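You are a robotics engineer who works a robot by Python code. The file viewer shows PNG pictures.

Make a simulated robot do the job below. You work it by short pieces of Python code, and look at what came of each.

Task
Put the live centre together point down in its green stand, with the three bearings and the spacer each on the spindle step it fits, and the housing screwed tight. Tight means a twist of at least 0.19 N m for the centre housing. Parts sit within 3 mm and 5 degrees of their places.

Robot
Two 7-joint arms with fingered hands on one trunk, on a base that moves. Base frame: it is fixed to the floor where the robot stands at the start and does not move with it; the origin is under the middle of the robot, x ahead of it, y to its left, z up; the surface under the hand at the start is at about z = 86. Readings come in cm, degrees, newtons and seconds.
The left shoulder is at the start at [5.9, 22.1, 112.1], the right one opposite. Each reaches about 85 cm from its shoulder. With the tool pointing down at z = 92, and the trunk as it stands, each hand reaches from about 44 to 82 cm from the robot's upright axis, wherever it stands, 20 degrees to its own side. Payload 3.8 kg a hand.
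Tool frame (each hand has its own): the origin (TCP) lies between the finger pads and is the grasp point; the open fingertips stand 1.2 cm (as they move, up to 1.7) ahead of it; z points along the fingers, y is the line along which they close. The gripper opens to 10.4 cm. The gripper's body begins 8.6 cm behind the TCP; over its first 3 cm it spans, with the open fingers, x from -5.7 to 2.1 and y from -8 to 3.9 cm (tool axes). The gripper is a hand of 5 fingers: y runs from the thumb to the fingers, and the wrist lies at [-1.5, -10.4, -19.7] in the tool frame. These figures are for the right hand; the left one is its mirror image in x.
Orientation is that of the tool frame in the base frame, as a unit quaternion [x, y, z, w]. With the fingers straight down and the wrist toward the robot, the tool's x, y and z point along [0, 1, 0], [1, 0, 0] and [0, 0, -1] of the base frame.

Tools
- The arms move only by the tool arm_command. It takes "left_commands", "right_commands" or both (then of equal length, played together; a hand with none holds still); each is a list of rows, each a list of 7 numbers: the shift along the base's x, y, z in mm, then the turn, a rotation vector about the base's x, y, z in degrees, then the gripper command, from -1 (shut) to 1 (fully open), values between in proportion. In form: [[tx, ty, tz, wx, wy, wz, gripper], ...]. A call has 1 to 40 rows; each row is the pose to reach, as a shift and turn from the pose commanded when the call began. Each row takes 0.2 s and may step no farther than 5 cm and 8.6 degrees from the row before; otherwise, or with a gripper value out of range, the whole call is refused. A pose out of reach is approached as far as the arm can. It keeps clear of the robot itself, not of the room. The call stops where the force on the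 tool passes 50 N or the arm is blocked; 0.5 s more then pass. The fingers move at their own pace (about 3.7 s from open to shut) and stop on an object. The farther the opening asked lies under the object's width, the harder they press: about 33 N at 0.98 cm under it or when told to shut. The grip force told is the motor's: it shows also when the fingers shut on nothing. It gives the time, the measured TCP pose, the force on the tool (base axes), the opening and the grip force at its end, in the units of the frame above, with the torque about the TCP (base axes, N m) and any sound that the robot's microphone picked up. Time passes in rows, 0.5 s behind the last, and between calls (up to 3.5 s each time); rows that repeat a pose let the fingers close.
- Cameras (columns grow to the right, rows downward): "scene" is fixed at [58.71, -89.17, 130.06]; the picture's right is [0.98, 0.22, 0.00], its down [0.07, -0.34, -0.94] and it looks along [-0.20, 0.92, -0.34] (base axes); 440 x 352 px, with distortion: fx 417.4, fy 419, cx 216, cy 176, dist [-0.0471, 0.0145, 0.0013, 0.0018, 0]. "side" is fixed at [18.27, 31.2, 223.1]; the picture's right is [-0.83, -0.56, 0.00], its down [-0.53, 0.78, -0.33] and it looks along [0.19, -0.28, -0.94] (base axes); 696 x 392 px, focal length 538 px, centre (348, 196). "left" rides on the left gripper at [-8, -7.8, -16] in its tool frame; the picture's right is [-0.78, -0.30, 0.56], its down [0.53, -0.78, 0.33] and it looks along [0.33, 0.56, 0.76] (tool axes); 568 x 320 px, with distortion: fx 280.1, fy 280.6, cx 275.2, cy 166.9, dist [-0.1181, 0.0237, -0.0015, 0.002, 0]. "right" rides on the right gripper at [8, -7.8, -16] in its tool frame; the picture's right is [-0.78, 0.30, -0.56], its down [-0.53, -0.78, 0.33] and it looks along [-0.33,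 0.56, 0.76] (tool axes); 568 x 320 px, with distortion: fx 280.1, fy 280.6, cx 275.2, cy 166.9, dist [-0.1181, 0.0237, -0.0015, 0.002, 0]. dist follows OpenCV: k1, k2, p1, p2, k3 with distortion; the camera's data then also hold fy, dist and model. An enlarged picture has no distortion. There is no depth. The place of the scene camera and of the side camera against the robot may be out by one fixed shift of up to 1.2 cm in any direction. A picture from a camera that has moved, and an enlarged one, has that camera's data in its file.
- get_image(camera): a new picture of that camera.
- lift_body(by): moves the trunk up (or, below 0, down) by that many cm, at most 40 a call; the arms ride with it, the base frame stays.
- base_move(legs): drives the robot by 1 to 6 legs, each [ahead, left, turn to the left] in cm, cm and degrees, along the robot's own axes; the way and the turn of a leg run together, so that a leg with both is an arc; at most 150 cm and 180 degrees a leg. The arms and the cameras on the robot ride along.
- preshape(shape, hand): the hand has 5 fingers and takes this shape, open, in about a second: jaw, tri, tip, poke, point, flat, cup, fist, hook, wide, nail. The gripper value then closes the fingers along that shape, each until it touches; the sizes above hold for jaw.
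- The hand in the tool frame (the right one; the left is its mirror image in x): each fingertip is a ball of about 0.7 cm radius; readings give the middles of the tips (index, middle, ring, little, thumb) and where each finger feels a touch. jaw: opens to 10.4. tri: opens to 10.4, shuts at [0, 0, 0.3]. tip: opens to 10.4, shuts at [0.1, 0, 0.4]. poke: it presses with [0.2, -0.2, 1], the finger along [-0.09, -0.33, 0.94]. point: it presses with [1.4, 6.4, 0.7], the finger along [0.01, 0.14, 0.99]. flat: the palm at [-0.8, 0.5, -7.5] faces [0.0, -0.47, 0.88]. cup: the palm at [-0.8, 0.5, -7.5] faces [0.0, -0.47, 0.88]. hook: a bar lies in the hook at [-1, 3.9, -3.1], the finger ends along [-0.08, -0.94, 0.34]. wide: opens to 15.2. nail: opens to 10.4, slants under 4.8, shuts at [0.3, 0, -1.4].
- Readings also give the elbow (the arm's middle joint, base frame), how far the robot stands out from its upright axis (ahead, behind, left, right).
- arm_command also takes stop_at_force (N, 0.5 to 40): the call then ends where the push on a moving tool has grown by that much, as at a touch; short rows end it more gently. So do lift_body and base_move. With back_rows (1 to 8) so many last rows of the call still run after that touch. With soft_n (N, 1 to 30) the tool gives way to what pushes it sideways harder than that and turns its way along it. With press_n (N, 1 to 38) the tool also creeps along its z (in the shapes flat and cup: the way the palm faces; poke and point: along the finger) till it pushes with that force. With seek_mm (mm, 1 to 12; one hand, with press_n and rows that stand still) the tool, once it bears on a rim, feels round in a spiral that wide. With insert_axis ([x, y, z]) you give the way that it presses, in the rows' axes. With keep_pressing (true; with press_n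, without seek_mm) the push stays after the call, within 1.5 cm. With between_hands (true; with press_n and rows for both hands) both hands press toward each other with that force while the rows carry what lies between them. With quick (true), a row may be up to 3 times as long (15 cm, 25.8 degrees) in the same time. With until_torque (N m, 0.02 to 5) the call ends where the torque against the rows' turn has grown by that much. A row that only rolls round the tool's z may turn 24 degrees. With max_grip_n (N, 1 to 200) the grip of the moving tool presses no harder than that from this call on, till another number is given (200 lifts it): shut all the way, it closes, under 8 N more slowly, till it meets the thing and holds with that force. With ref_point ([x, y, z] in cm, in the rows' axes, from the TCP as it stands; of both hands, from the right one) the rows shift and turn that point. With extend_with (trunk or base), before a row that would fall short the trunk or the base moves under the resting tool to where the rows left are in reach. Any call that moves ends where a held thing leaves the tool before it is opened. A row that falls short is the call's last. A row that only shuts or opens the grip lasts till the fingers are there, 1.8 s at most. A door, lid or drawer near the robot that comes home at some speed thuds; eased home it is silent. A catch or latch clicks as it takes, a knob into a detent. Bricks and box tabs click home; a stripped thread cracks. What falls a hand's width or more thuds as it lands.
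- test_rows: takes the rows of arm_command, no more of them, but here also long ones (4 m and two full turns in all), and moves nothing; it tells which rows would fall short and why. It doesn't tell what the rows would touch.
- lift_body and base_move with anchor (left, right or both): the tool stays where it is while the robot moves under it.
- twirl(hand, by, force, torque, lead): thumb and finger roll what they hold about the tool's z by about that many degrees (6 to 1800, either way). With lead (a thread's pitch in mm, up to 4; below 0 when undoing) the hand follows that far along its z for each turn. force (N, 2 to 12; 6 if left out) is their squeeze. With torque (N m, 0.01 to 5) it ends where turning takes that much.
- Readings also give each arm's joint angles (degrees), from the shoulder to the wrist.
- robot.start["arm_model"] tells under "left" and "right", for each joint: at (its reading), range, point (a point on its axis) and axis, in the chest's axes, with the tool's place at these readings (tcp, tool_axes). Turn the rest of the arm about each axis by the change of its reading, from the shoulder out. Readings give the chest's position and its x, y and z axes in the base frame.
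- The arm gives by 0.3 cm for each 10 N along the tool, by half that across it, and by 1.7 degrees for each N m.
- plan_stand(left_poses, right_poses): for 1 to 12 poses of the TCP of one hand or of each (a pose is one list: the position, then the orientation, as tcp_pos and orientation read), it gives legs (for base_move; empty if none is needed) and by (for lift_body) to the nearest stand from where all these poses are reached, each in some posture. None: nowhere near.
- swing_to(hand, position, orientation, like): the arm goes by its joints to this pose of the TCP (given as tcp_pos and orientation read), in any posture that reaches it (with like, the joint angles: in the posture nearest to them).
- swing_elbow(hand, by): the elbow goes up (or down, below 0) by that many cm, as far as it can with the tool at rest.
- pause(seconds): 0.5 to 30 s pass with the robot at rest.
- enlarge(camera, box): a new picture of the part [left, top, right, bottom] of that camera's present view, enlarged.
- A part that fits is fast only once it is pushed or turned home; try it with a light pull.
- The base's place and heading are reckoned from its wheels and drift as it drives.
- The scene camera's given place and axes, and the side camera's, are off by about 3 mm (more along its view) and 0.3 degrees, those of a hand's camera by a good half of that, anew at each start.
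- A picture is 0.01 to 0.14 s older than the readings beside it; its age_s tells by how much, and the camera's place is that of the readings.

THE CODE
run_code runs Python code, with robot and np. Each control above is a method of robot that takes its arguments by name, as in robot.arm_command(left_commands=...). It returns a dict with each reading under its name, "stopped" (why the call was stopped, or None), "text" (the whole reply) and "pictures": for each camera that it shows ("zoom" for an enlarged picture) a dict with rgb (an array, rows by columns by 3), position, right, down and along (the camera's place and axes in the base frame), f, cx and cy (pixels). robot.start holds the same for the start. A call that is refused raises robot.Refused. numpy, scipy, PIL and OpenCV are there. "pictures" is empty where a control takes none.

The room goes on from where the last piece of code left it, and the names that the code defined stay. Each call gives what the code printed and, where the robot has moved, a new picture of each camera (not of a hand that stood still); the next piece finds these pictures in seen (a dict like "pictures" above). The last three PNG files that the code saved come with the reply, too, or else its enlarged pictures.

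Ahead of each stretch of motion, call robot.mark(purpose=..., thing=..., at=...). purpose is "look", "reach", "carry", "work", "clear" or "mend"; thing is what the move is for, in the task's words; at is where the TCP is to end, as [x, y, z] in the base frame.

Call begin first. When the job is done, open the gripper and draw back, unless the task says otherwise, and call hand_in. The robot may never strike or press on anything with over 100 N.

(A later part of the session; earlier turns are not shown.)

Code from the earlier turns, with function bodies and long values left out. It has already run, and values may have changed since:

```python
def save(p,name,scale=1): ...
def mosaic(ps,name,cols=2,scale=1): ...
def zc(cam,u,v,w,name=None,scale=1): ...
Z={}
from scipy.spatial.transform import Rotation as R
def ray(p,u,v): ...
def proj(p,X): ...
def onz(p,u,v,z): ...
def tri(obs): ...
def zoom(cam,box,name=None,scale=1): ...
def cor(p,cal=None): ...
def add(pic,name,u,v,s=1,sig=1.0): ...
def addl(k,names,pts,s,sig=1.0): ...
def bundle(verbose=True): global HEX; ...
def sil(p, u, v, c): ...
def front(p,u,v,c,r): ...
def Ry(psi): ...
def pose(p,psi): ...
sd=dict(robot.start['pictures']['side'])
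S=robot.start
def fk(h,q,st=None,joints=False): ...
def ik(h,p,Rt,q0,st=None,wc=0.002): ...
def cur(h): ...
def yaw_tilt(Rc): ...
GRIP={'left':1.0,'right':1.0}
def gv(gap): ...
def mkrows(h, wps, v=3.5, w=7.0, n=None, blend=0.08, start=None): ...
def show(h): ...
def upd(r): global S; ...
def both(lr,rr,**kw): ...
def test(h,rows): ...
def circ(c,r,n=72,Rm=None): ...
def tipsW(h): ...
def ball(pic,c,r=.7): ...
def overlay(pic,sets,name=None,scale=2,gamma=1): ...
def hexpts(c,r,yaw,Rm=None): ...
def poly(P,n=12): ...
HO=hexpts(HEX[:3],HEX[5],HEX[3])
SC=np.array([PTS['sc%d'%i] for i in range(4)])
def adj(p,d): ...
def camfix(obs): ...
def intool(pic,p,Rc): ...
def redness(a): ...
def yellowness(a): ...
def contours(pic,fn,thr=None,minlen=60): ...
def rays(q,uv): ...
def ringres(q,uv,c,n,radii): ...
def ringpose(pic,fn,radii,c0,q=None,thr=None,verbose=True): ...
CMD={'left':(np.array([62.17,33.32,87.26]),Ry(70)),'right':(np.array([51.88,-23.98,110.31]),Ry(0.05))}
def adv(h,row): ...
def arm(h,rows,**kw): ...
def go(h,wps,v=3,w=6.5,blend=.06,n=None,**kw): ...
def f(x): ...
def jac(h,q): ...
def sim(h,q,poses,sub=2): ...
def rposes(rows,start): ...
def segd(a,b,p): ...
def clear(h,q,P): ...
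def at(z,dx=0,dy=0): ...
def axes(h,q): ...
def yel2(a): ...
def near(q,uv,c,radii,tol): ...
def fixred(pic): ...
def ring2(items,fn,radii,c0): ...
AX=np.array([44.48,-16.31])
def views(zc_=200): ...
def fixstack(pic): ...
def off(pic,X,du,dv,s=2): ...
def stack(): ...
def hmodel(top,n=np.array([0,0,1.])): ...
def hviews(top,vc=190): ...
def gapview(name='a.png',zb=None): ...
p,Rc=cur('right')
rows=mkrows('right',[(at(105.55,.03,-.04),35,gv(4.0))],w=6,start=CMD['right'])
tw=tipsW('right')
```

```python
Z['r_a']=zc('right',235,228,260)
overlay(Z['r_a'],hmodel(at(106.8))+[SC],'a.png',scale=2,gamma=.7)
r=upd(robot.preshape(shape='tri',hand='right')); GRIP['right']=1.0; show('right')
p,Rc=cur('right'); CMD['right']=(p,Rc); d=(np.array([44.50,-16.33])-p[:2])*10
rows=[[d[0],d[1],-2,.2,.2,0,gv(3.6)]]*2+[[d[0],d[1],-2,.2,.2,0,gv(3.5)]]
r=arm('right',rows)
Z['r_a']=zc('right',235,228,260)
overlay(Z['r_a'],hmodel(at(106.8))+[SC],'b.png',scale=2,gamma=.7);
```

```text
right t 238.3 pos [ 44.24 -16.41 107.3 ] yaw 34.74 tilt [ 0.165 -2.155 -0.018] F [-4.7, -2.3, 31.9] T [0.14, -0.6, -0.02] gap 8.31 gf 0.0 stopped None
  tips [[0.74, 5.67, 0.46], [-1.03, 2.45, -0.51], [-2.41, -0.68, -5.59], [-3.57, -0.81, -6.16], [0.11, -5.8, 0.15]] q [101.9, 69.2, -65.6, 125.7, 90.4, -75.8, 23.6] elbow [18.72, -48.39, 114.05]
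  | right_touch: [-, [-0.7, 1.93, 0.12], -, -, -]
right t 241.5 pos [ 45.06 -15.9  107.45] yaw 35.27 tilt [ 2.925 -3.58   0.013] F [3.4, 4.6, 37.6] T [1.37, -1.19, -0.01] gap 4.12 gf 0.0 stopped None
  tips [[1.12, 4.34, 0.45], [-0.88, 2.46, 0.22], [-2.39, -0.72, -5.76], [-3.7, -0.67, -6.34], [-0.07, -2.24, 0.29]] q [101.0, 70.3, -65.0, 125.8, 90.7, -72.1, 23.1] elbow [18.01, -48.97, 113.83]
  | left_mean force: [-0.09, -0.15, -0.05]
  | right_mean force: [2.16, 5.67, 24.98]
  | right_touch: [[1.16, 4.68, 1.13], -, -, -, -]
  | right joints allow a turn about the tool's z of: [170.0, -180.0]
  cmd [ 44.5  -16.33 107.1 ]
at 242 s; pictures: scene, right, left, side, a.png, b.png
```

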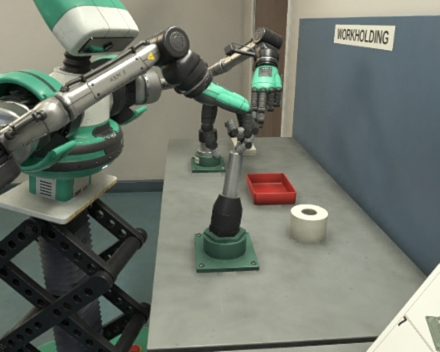

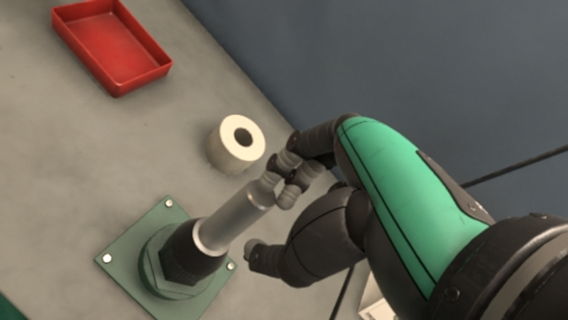

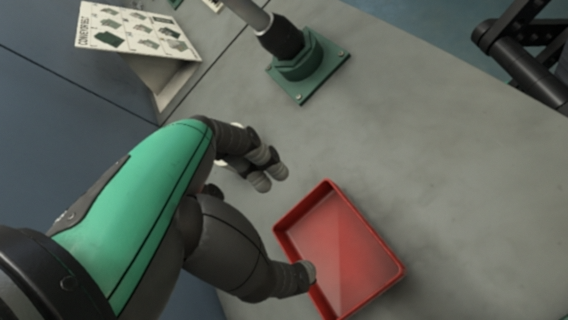

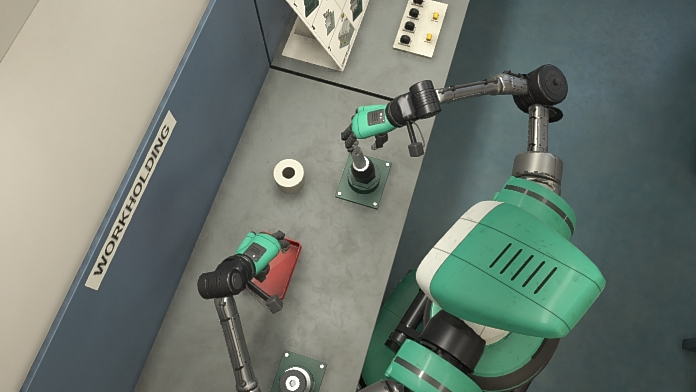

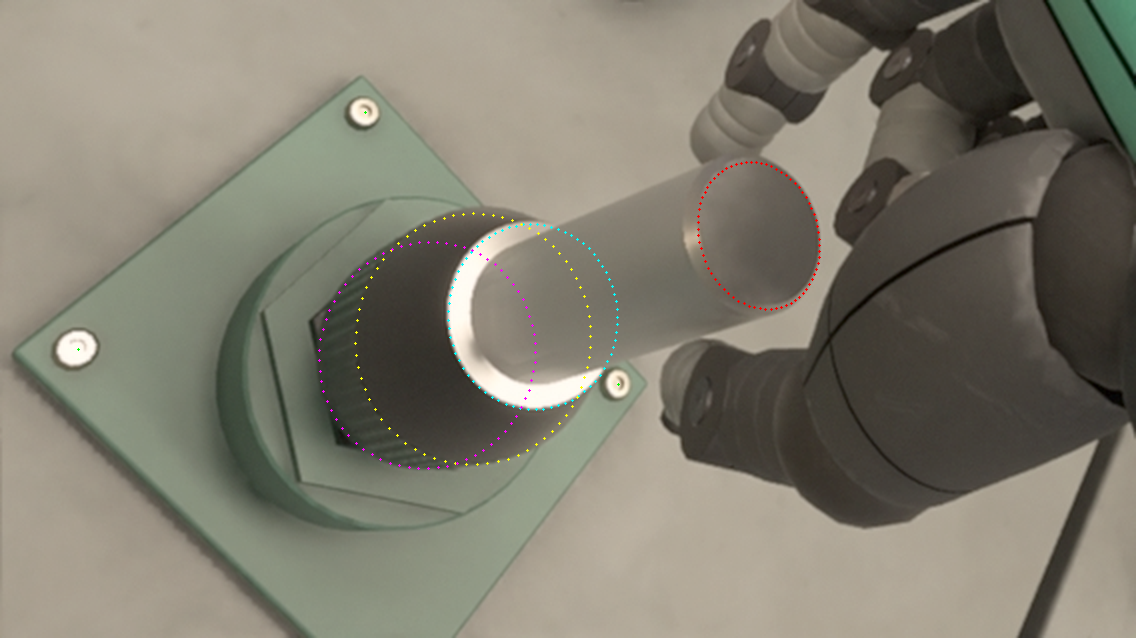

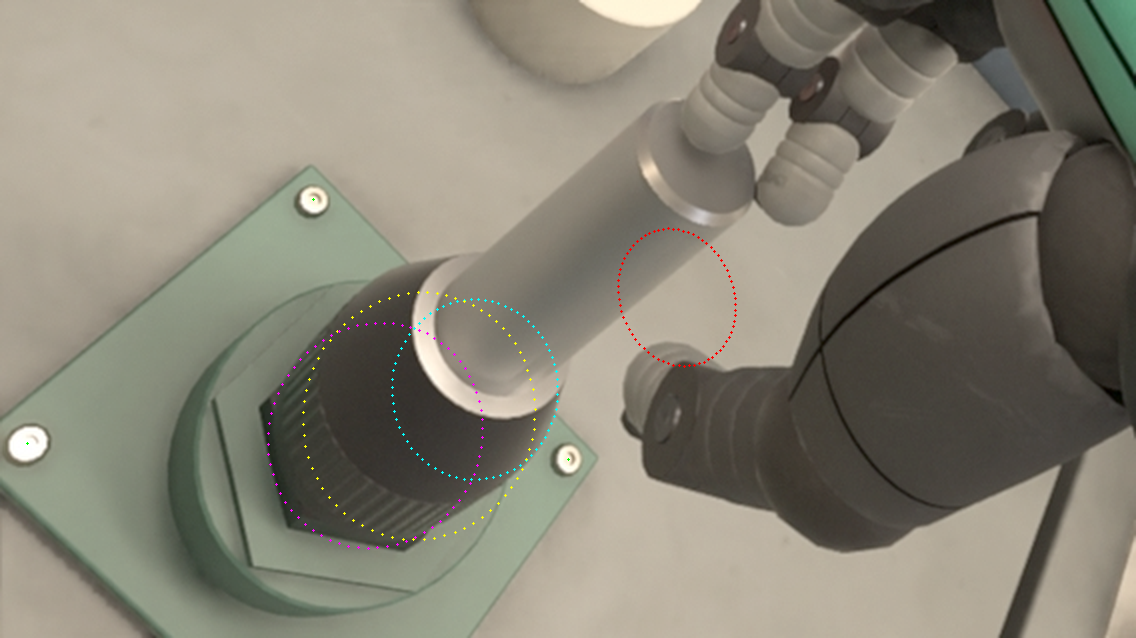

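```python
print(S['text'])
Z['c_b']=zc('scene',228,195,150); u,v=proj(cor(sd),at(97))[0]; Z['s_a']=zc('side',u,v,116); Z['g']=zc('scene',226,228,74)
M=hmodel(at(106.8))+[poly(HO),SC]
overlay(Z['c_b'],M,'a.png',scale=2.5,gamma=.7); overlay(Z['s_a'],M,'b.png',scale=2,gamma=.6); overlay(Z['g'],[],'c.png',scale=2.5,gamma=.5);
```

```text
clock: 241.5
left_tcp_pos: [46.69, 18.14, 106.14]
left_orientation: [0.999, 0.042, 0.001, 0.0]
left_wrist_force: [0.1, 1.0, 0.0]
left_mean force: [-0.09, -0.15, -0.05]
left_ft_torque: [0.01, -0.02, 0.01]
left_finger_gap: 6.01
left_gripper_force: 0.1
left_shape: tri
left_fingertips: [[-0.89, 3.75, 0.37], [0.75, 3.59, 0.42], [2.5, -0.65, -5.5], [3.6, -0.93, -6.26], [-0.03, -3.74, 0.23]]
left_joint angles: [97.5, 59.9, -64.7, 100.5, 118.1, -85.4, -39.9]
left_elbow: [23.1, 46.11, 112.79]
right_tcp_pos: [45.06, -15.9, 107.45]
right_orientation: [0.459, 0.887, 0.037, 0.016]
right_wrist_force: [3.4, 4.6, 37.6]
right_mean force: [2.16, 5.67, 24.98]
right_ft_torque: [1.37, -1.19, -0.01]
right_finger_gap: 4.12
right_gripper_force: 0.0
right_shape: tri
right_fingertips: [[1.12, 4.34, 0.45], [-0.88, 2.46, 0.22], [-2.39, -0.72, -5.76], [-3.7, -0.67, -6.34], [-0.07, -2.24, 0.29]]
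right_touch: [[1.16, 4.68, 1.13], -, -, -, -]
right_joint angles: [101.0, 70.3, -65.0, 125.8, 90.7, -72.1, 23.1]
right_elbow: [18.01, -48.97, 113.83]
right joints allow a turn about the tool's z of: [170.0, -180.0]
trunk travel left (down, up): [-20.3, 25.3]
robot x, y, heading: [0.43, 0.12, 0.1]
stands out: [53.0, 32.0, 53.6, 55.7]
chest position: [1.79, 0.19, 112.91]
chest axes: [[0.986, -0.0003, -0.1668], [0.0, 1.0, -0.0016], [0.1668, 0.0016, 0.986]]
at 242 s; pictures: a.png, b.png, c.png
```

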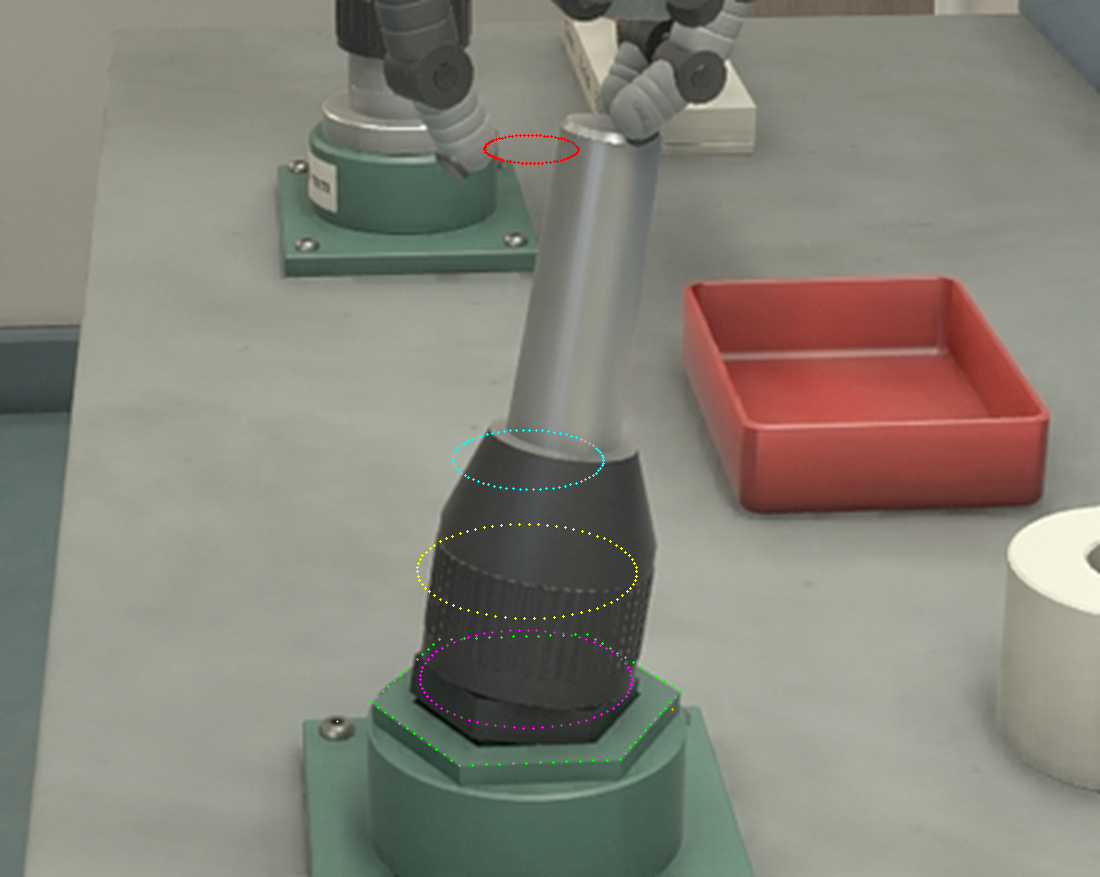

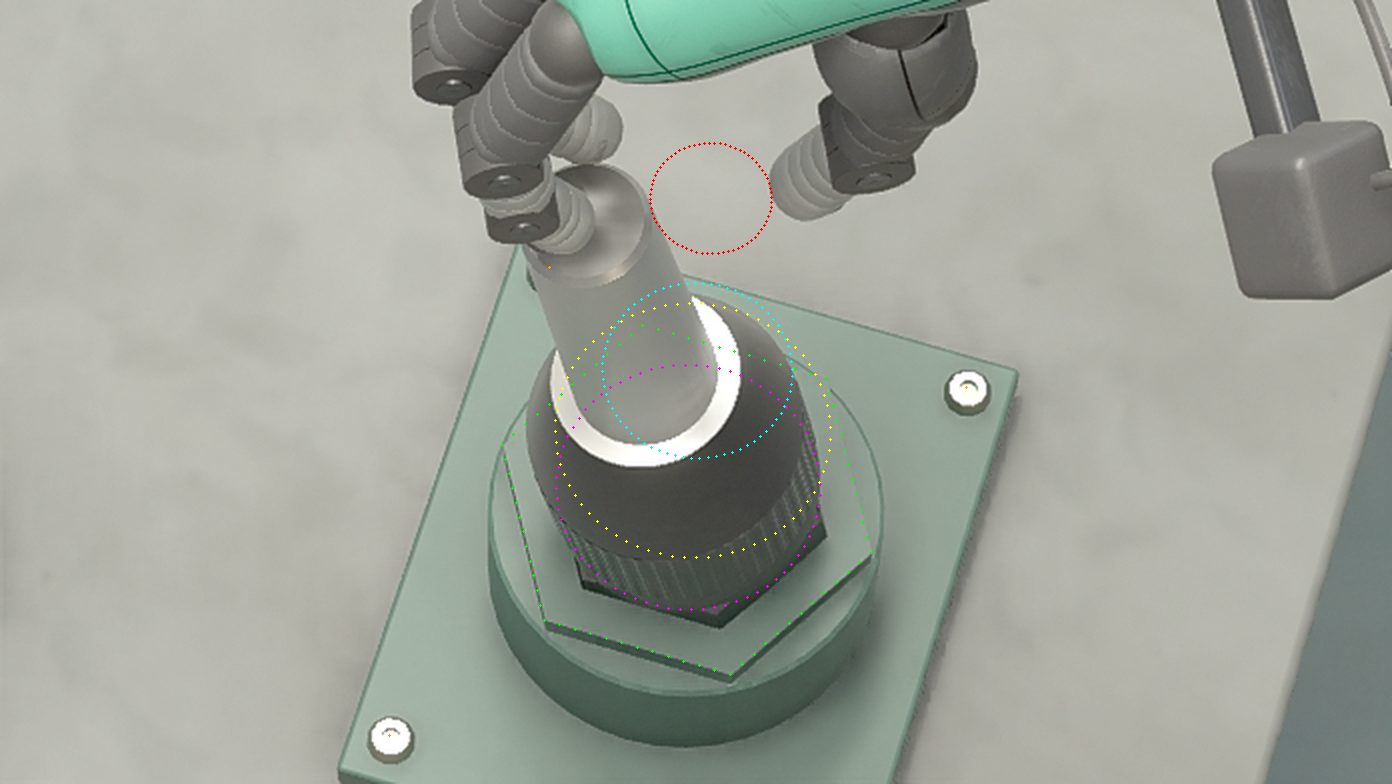

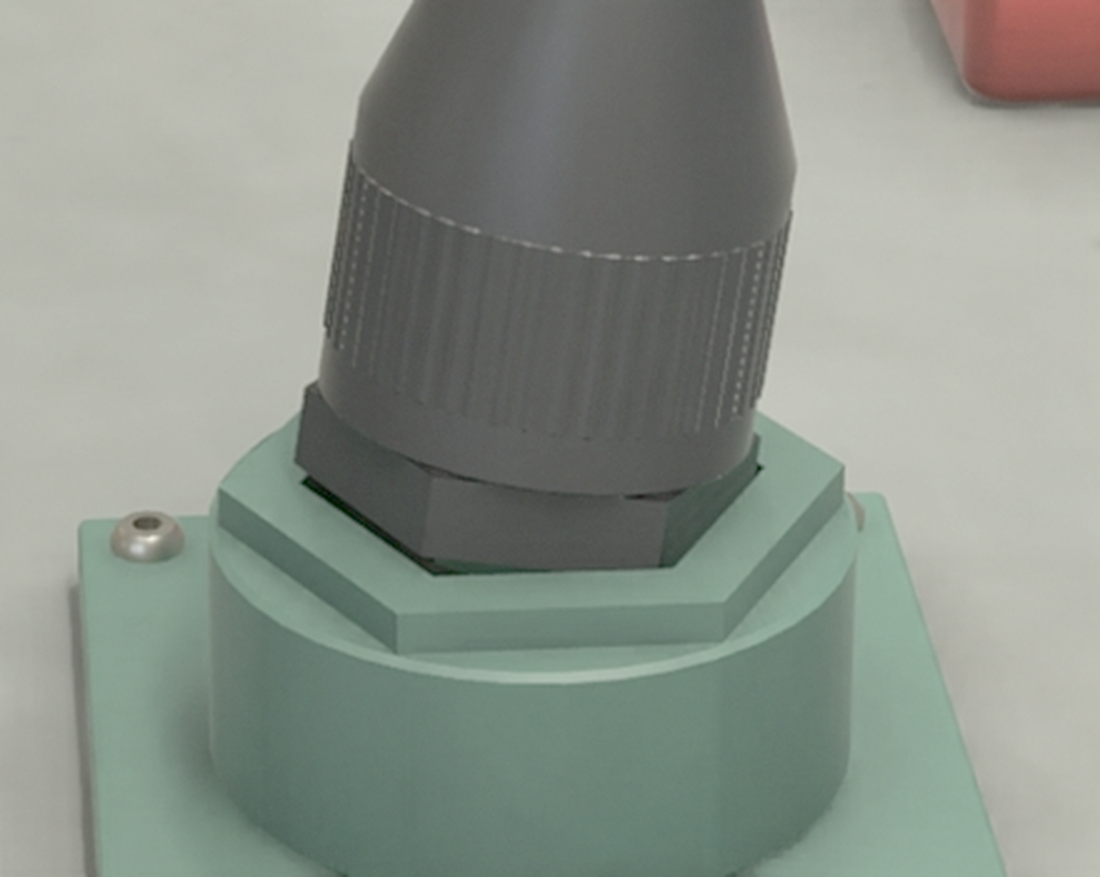

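```python
robot.mark(purpose='mend',thing='let the leaning live centre settle back in its stand',at=[44.3,-16.6,108.9])
g=GRIP['right']; n=18
rows=[[-6*min(1,k/12),-3*min(1,k/12),36*k/n,0,0,0,g] for k in range(1,n+1)]
r=arm('right',rows); CMD['right']=cur('right')
Z['c_b']=zc('scene',228,195,150); u,v=proj(cor(sd),at(97))[0]; Z['s_a']=zc('side',u,v,116)
overlay(Z['c_b'],M,'a.png',scale=2.5,gamma=.7); overlay(Z['s_a'],M,'b.png',scale=2,gamma=.6); gapview('c.png');
```

```text
right t 245.8 pos [ 44.24 -16.58 108.78] yaw 35.23 tilt [ 0.105  0.203 -0.   ] F [0.1, -0.4, 0.1] T [-0.02, 0.0, -0.01] gap 3.51 gf 0.0 stopped None
  tips [[0.89, 2.48, 0.42], [-0.87, 2.4, 0.41], [-2.49, -0.69, -5.56], [-3.64, -0.82, -6.16], [0.1, -2.48, 0.4]] q [103.8, 67.5, -63.5, 123.1, 94.2, -80.0, 22.9] elbow [19.35, -47.97, 114.23]
  | right joints allow a turn about the tool's z of: [170.0, -170.0]
  cmd [ 43.9  -16.63 110.7 ]
shoulder z 98.18000000000045 [98.19 98.18 98.18 98.17 98.18] bottom 91.68000000000045
at 246 s; pictures: scene, right, left, side, a.png, b.png, c.png
```

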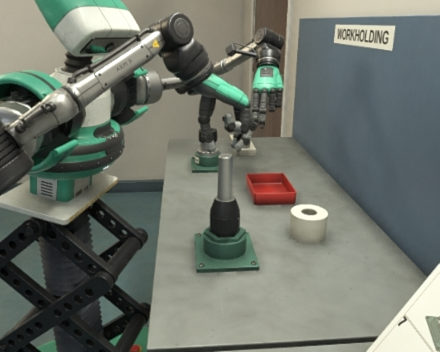

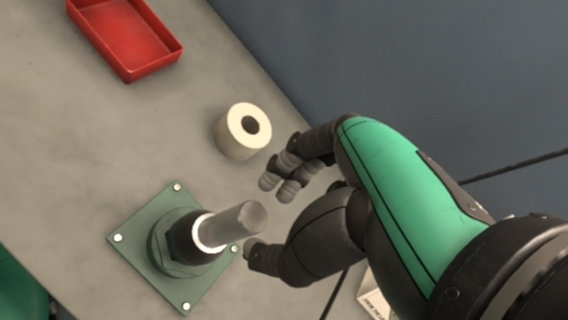

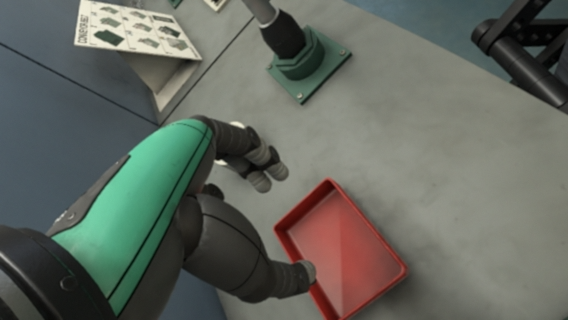

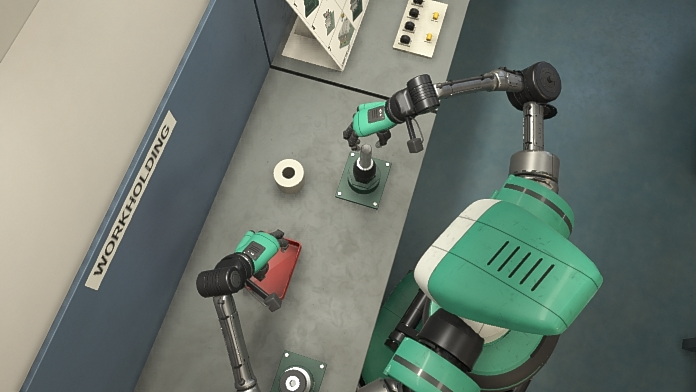

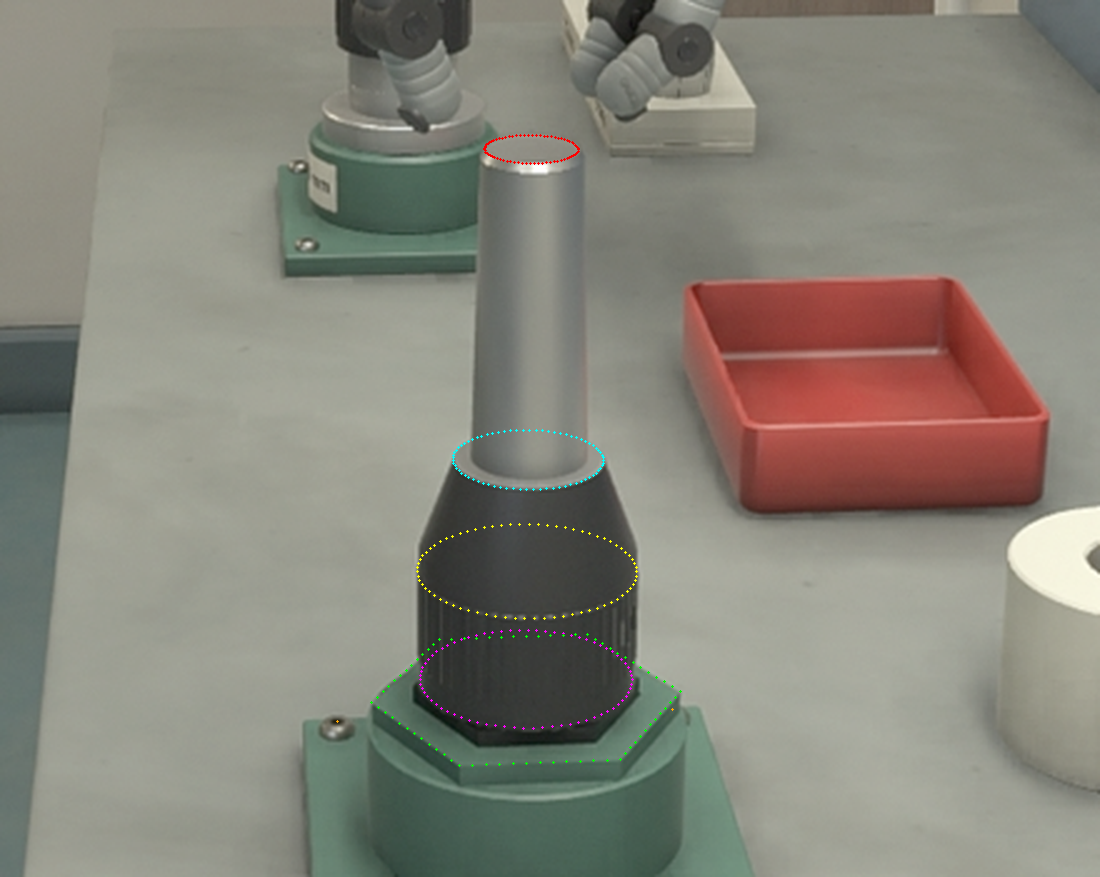

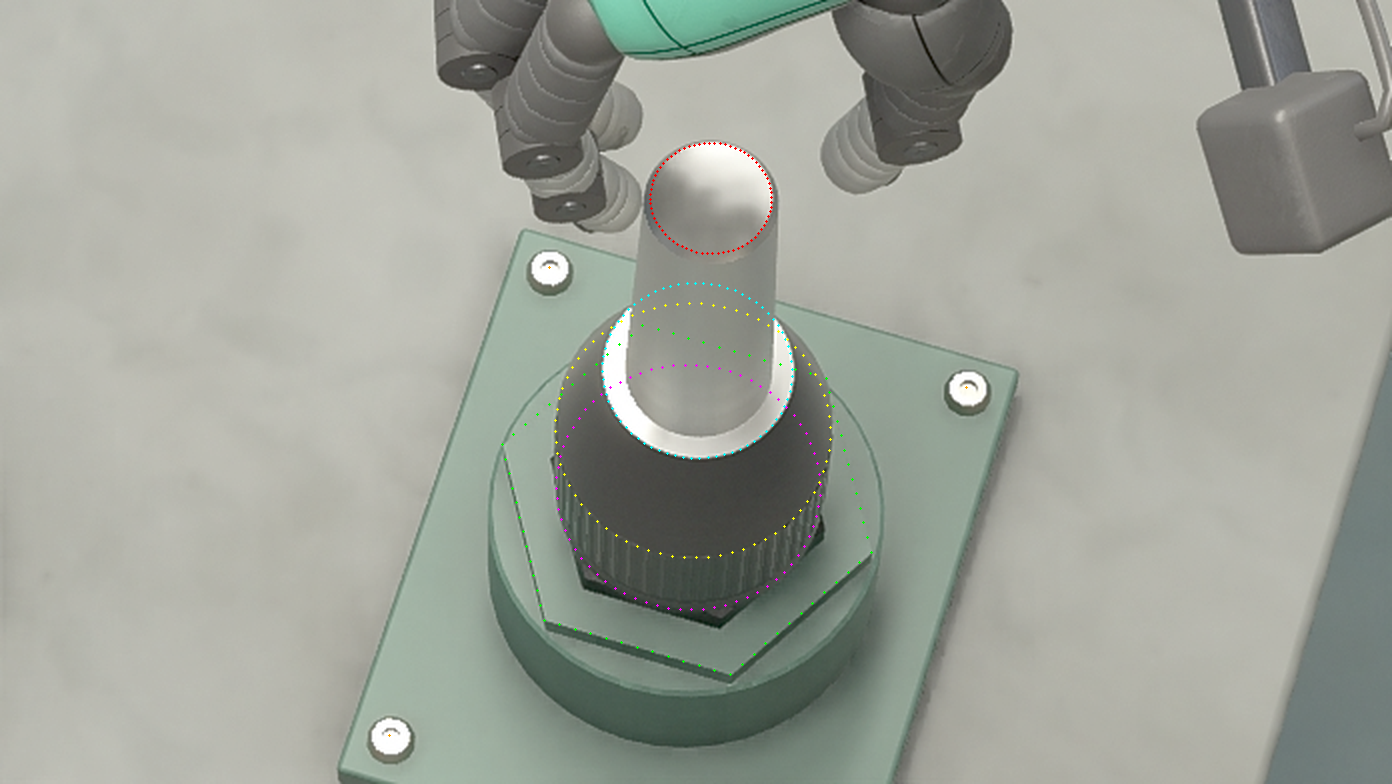

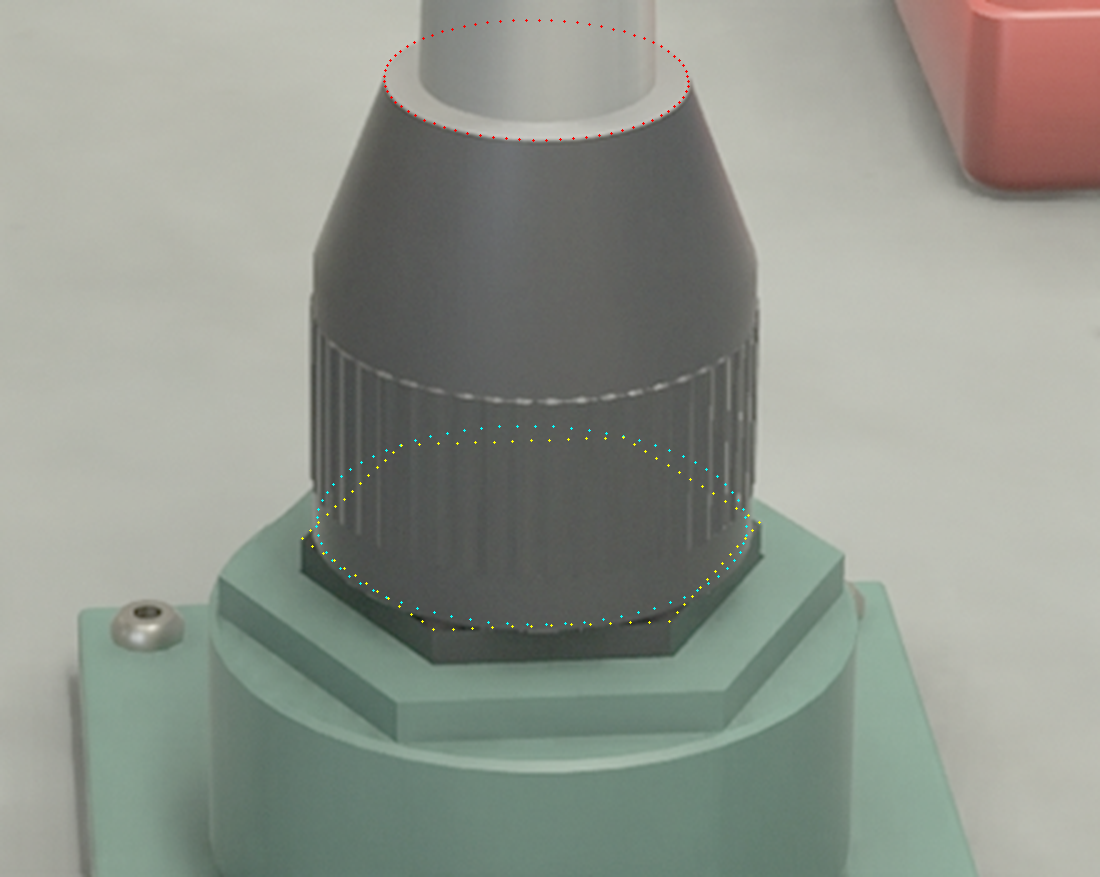

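```python
robot.mark(purpose='reach',thing='housing',at=list(at(105.0)))
r=go('right',[(at(108.0,-.03,-.03),55,gv(4.3)),(at(105.0,-.03,-.03),65,None)],v=.7,w=6,stop_at_force=5)
p,Rc=cur('right')
if not r['stopped'] and np.linalg.norm(p[:2]-AX)<.22:
    r=arm('right',[[0,0,0,0,0,0,-1]]*5,max_grip_n=28)
Z['r_a']=zc('right',235,228,260)
overlay(Z['r_a'],hmodel(at(106.8))+[SC],'b.png',scale=2,gamma=.7); gapview('c.png');
```

```text
right t 248.5 pos [ 44.47 -16.36 105.2 ] yaw 64.82 tilt [-0.274 -0.174  0.   ] F [-0.8, 0.3, -0.2] T [-0.01, 0.01, 0.01] gap 4.21 gf 0.0 stopped None
  tips [[0.87, 2.87, 0.44], [-0.88, 2.76, 0.37], [-2.49, -0.69, -5.56], [-3.64, -0.82, -6.16], [-0.06, -2.75, 0.32]] q [96.0, 67.1, -63.5, 116.2, 108.0, -75.4, -14.0] elbow [19.75, -48.18, 112.7]
  | right joints allow a turn about the tool's z of: [200.0, -150.0]
  cmd [ 44.45 -16.34 105.  ]
right t 251.0 pos [ 44.48 -16.31 105.19] yaw 64.82 tilt [-0.274 -0.174  0.   ] F [1.1, 1.1, -0.5] T [0.04, -0.06, -0.03] gap 1.58 gf 27.8 stopped None
  tips [[0.89, 1.5, 0.42], [-0.76, 1.59, 0.47], [-2.45, -0.59, -6.48], [-3.68, -0.71, -6.96], [-0.01, -1.8, 0.23]] q [95.9, 67.1, -63.5, 116.1, 108.0, -75.3, -14.0] elbow [19.75, -48.18, 112.7]
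  | left_mean force: [0.07, 0.08, -0.1]
  | right_mean force: [0.19, 0.8, 0.16]
  | right_touch: [[0.64, 1.1, 0.55], [-0.53, 1.18, 0.65], -, -, [-0.01, -1.45, 0.3]]
  | right joints allow a turn about the tool's z of: [200.0, -150.0]
  cmd [ 44.45 -16.34 105.  ]
shoulder z 98.18000000000045 [98.18 98.18 98.18 98.18 98.18] bottom 91.68000000000045
at 251 s; pictures: scene, right, side, b.png, c.png
```

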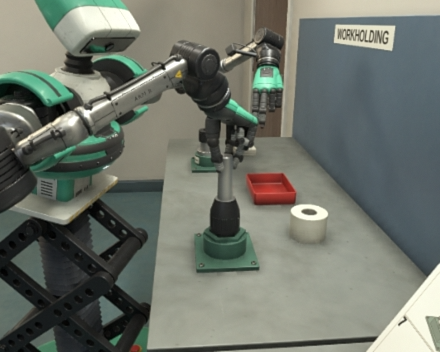

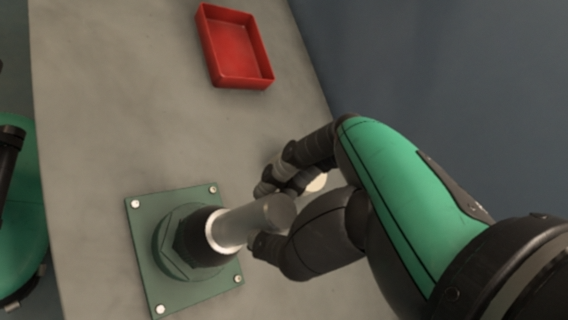

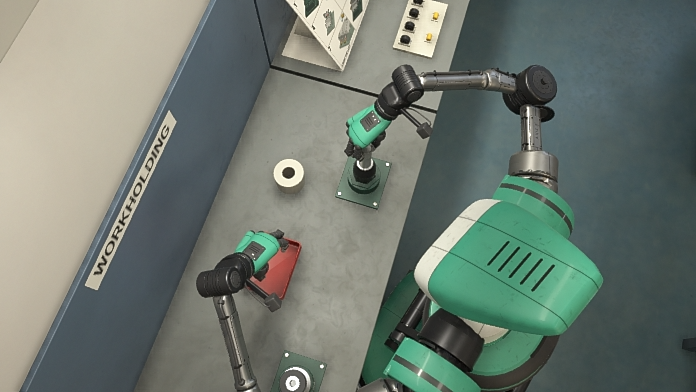

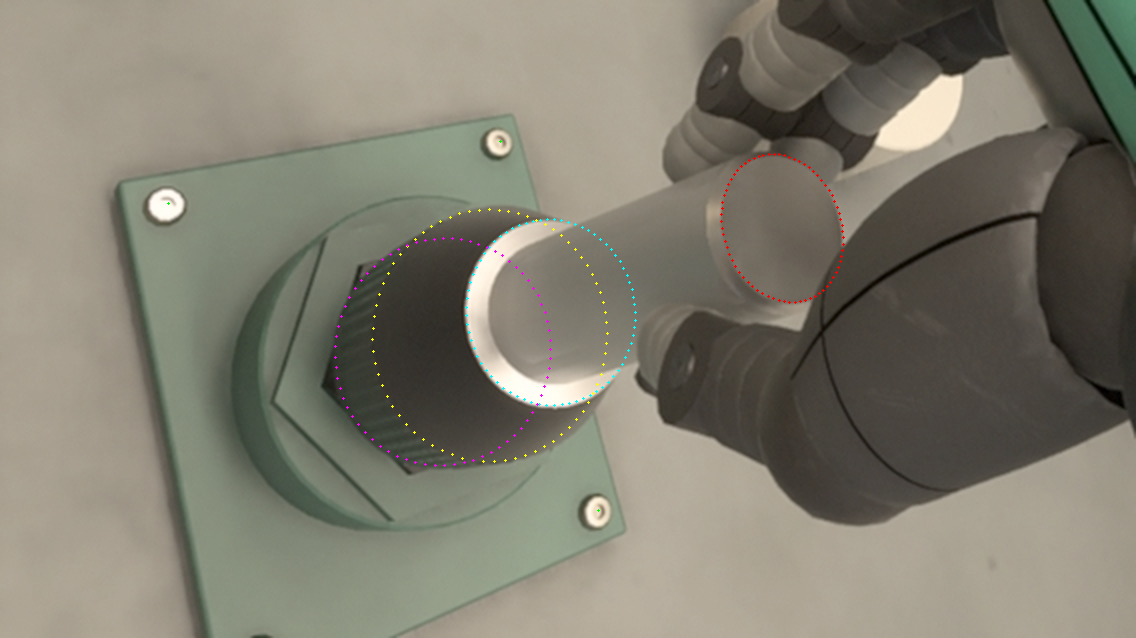

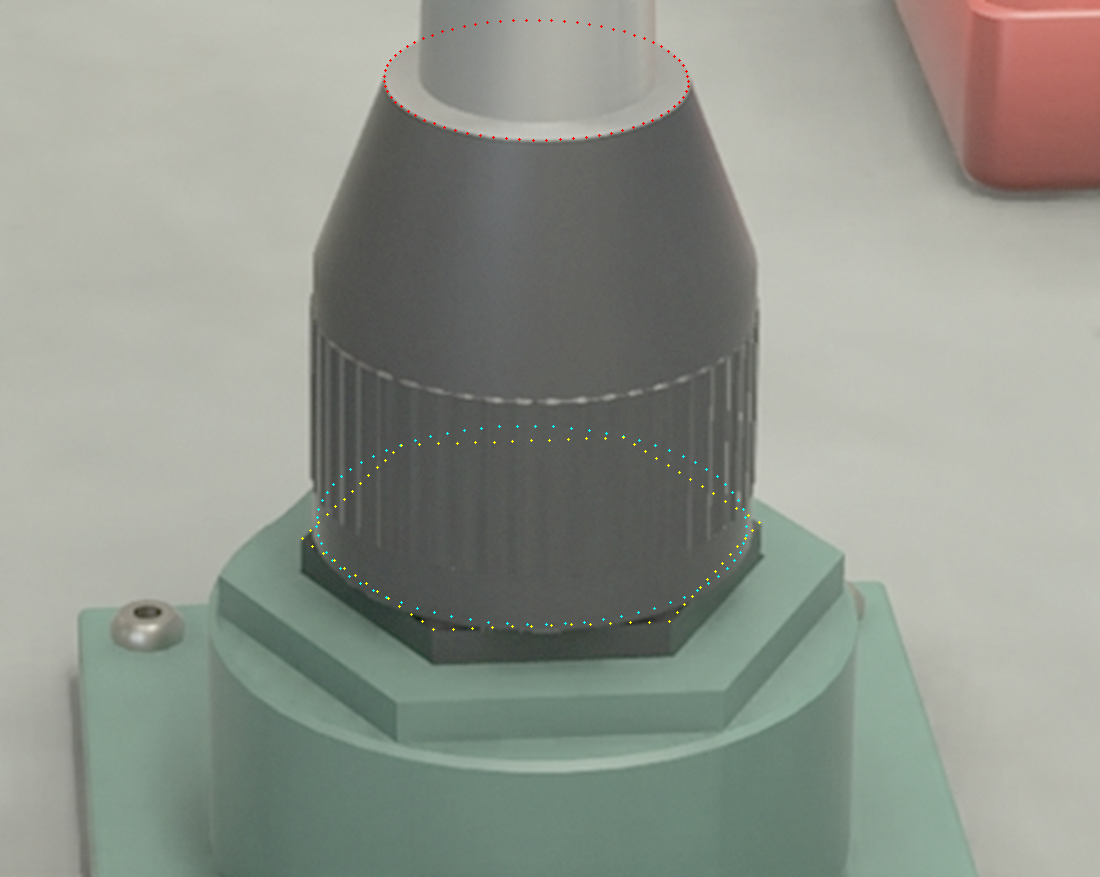

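```python
robot.mark(purpose='work',thing='screw the housing tight',at=list(at(105.1)))
rows=[[0,0,-min(.8,.2*k),0,0,-2.0*k,-1] for k in range(1,36)]
r=arm('right',rows,until_torque=0.27)
Z['r_a']=zc('right',235,228,260)
overlay(Z['r_a'],hmodel(at(106.8))+[SC],'b.png',scale=2,gamma=.7); gapview('c.png');
```

```text
right t 255.4 pos [ 44.65 -16.55 105.2 ] yaw 41.59 tilt [ 0.22 -0.35 -0.  ] F [3.9, -3.9, 3.4] T [0.03, -0.06, -0.02] gap 1.43 gf 27.7 stopped stopped in row 13 (right hand): the torque grew by the amount asked; the commanded pose is now the measured one
  tips [[1.02, 1.69, 0.45], [-0.78, 1.16, 0.16], [-2.51, -0.38, -6.59], [-3.74, -0.52, -7.07], [0.38, -1.78, 0.34]] q [97.5, 69.9, -64.0, 124.3, 93.8, -73.7, 14.6] elbow [18.49, -48.6, 112.88]
  | right_touch: [[0.96, 1.31, 0.47], [-0.37, 0.95, 0.66], -, -, [0.5, -1.4, 0.27]]
  | right joints allow a turn about the tool's z of: [170.0, -180.0]
  | stopped in row 13 (right hand): the torque grew by the amount asked; the commanded pose is now the measured one
  cmd [ 44.65 -16.55 105.2 ]
shoulder z 98.34000000000053 [98.3  98.32 98.34 98.36 98.37] bottom 91.84000000000053
at 256 s; pictures: scene, right, side, b.png, c.png
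```

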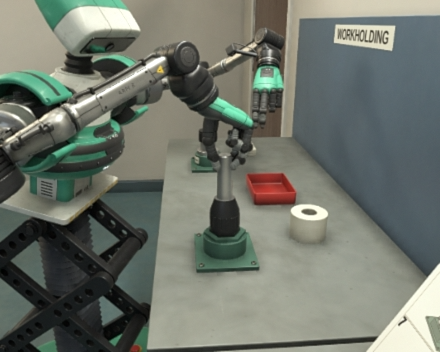

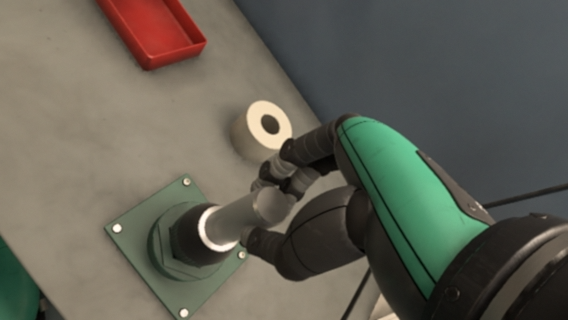

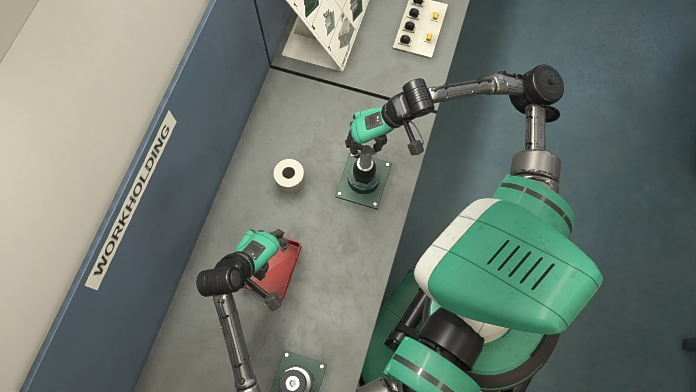

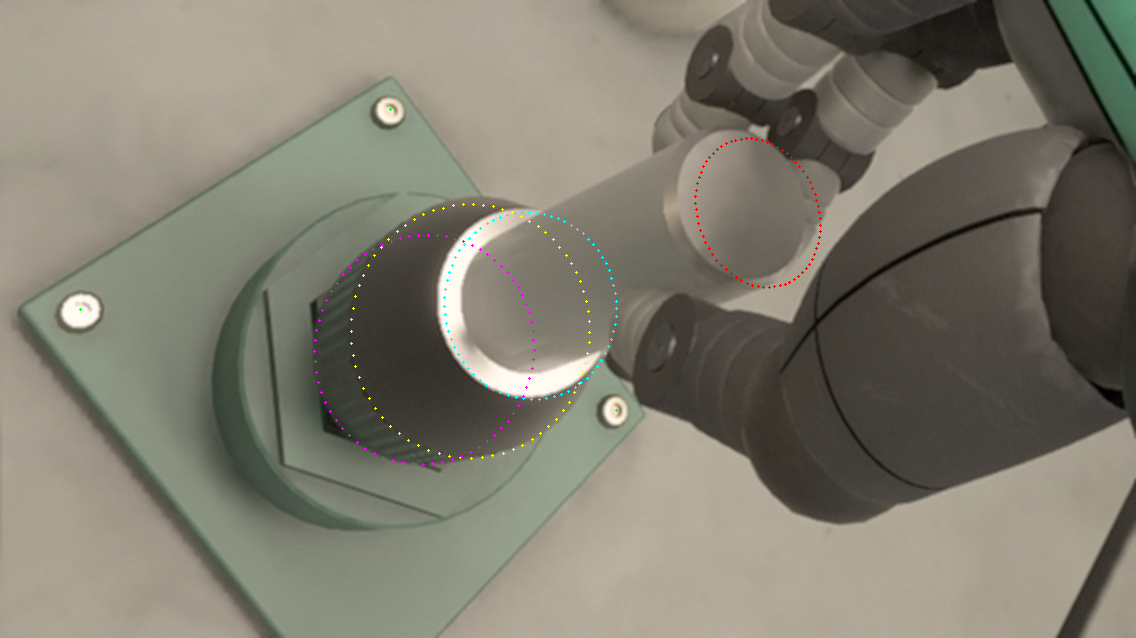

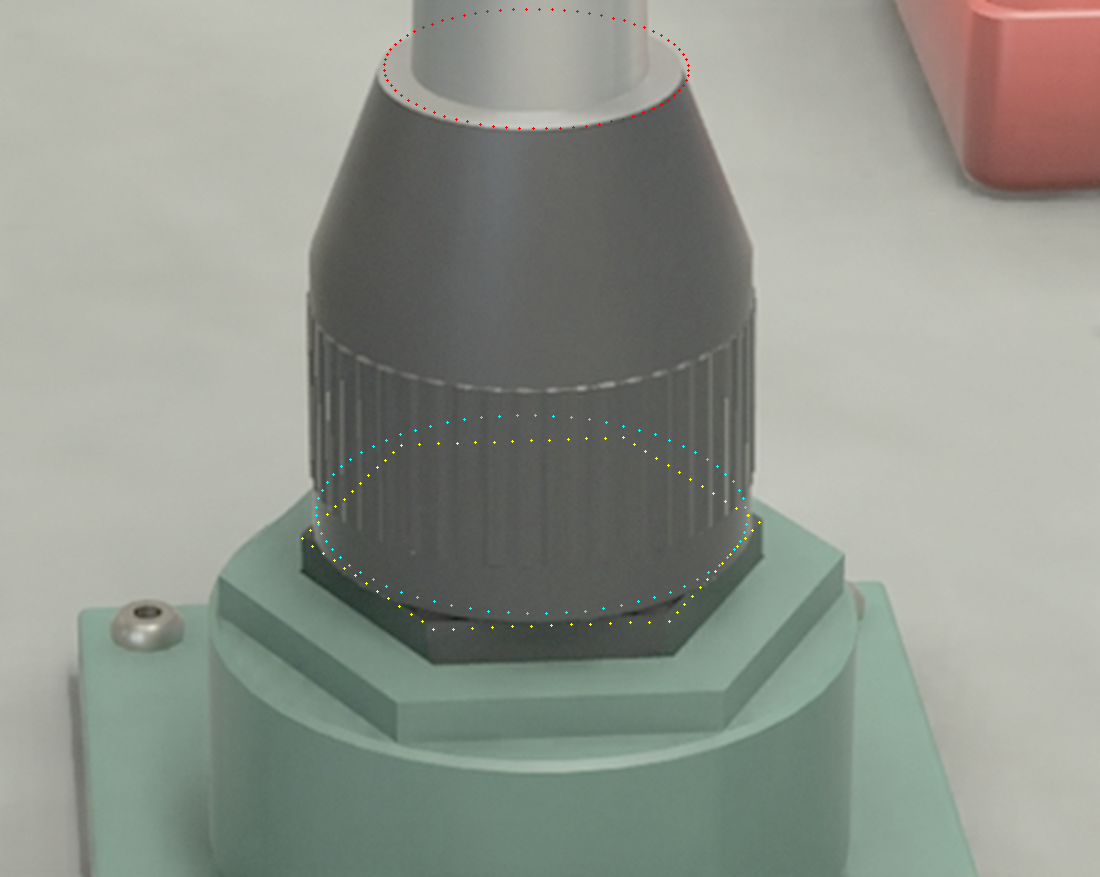

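```python
o=np.array([-.37,.40,0])
rows=[[1.3,-1.2,-.5,0,0,0,-1],[2.6,-2.4,-1,0,0,0,-1]]
for k in range(1,25):
    a=-1.5*k; dd=(o-R.from_euler('z',a,degrees=True).apply(o))*10
    rows.append([2.6+dd[0],-2.4+dd[1],-1.2,0,0,a,-1])
r=arm('right',rows,until_torque=0.33)
Z['r_a']=zc('right',235,228,260)
overlay(Z['r_a'],hmodel(at(106.8))+[SC],'b.png',scale=2,gamma=.7); gapview('c.png');
```

```text
right t 256.9 pos [ 44.9  -16.62 104.97] yaw 38.41 tilt [ 0.31 -0.15  0.  ] F [1.8, -3.1, 0.1] T [0.06, 0.0, 0.02] gap 0.78 gf 28.1 stopped stopped in row 4 (right hand): the held thing left the tool; the commanded pose is now the measured one
  tips [[0.34, 0.76, 0.35], [-0.89, -0.01, -0.19], [-2.51, -0.38, -6.59], [-3.74, -0.52, -7.07], [0.25, 0.24, -0.3]] q [97.5, 69.9, -64.3, 125.0, 91.7, -74.1, 18.5] elbow [18.49, -48.6, 112.88]
  | right_touch: [-, -, -, -, [0.89, -1.05, -2.05]]
  | right joints allow a turn about the tool's z of: [170.0, -180.0]
  | stopped in row 4 (right hand): the held thing left the tool; the commanded pose is now the measured one
  cmd [ 44.9  -16.62 104.97]
shoulder z 99.02000000000088 [98.68 98.85 99.02 99.21 99.55] bottom 92.52000000000088
at 257 s; pictures: scene, right, side, b.png, c.png
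```

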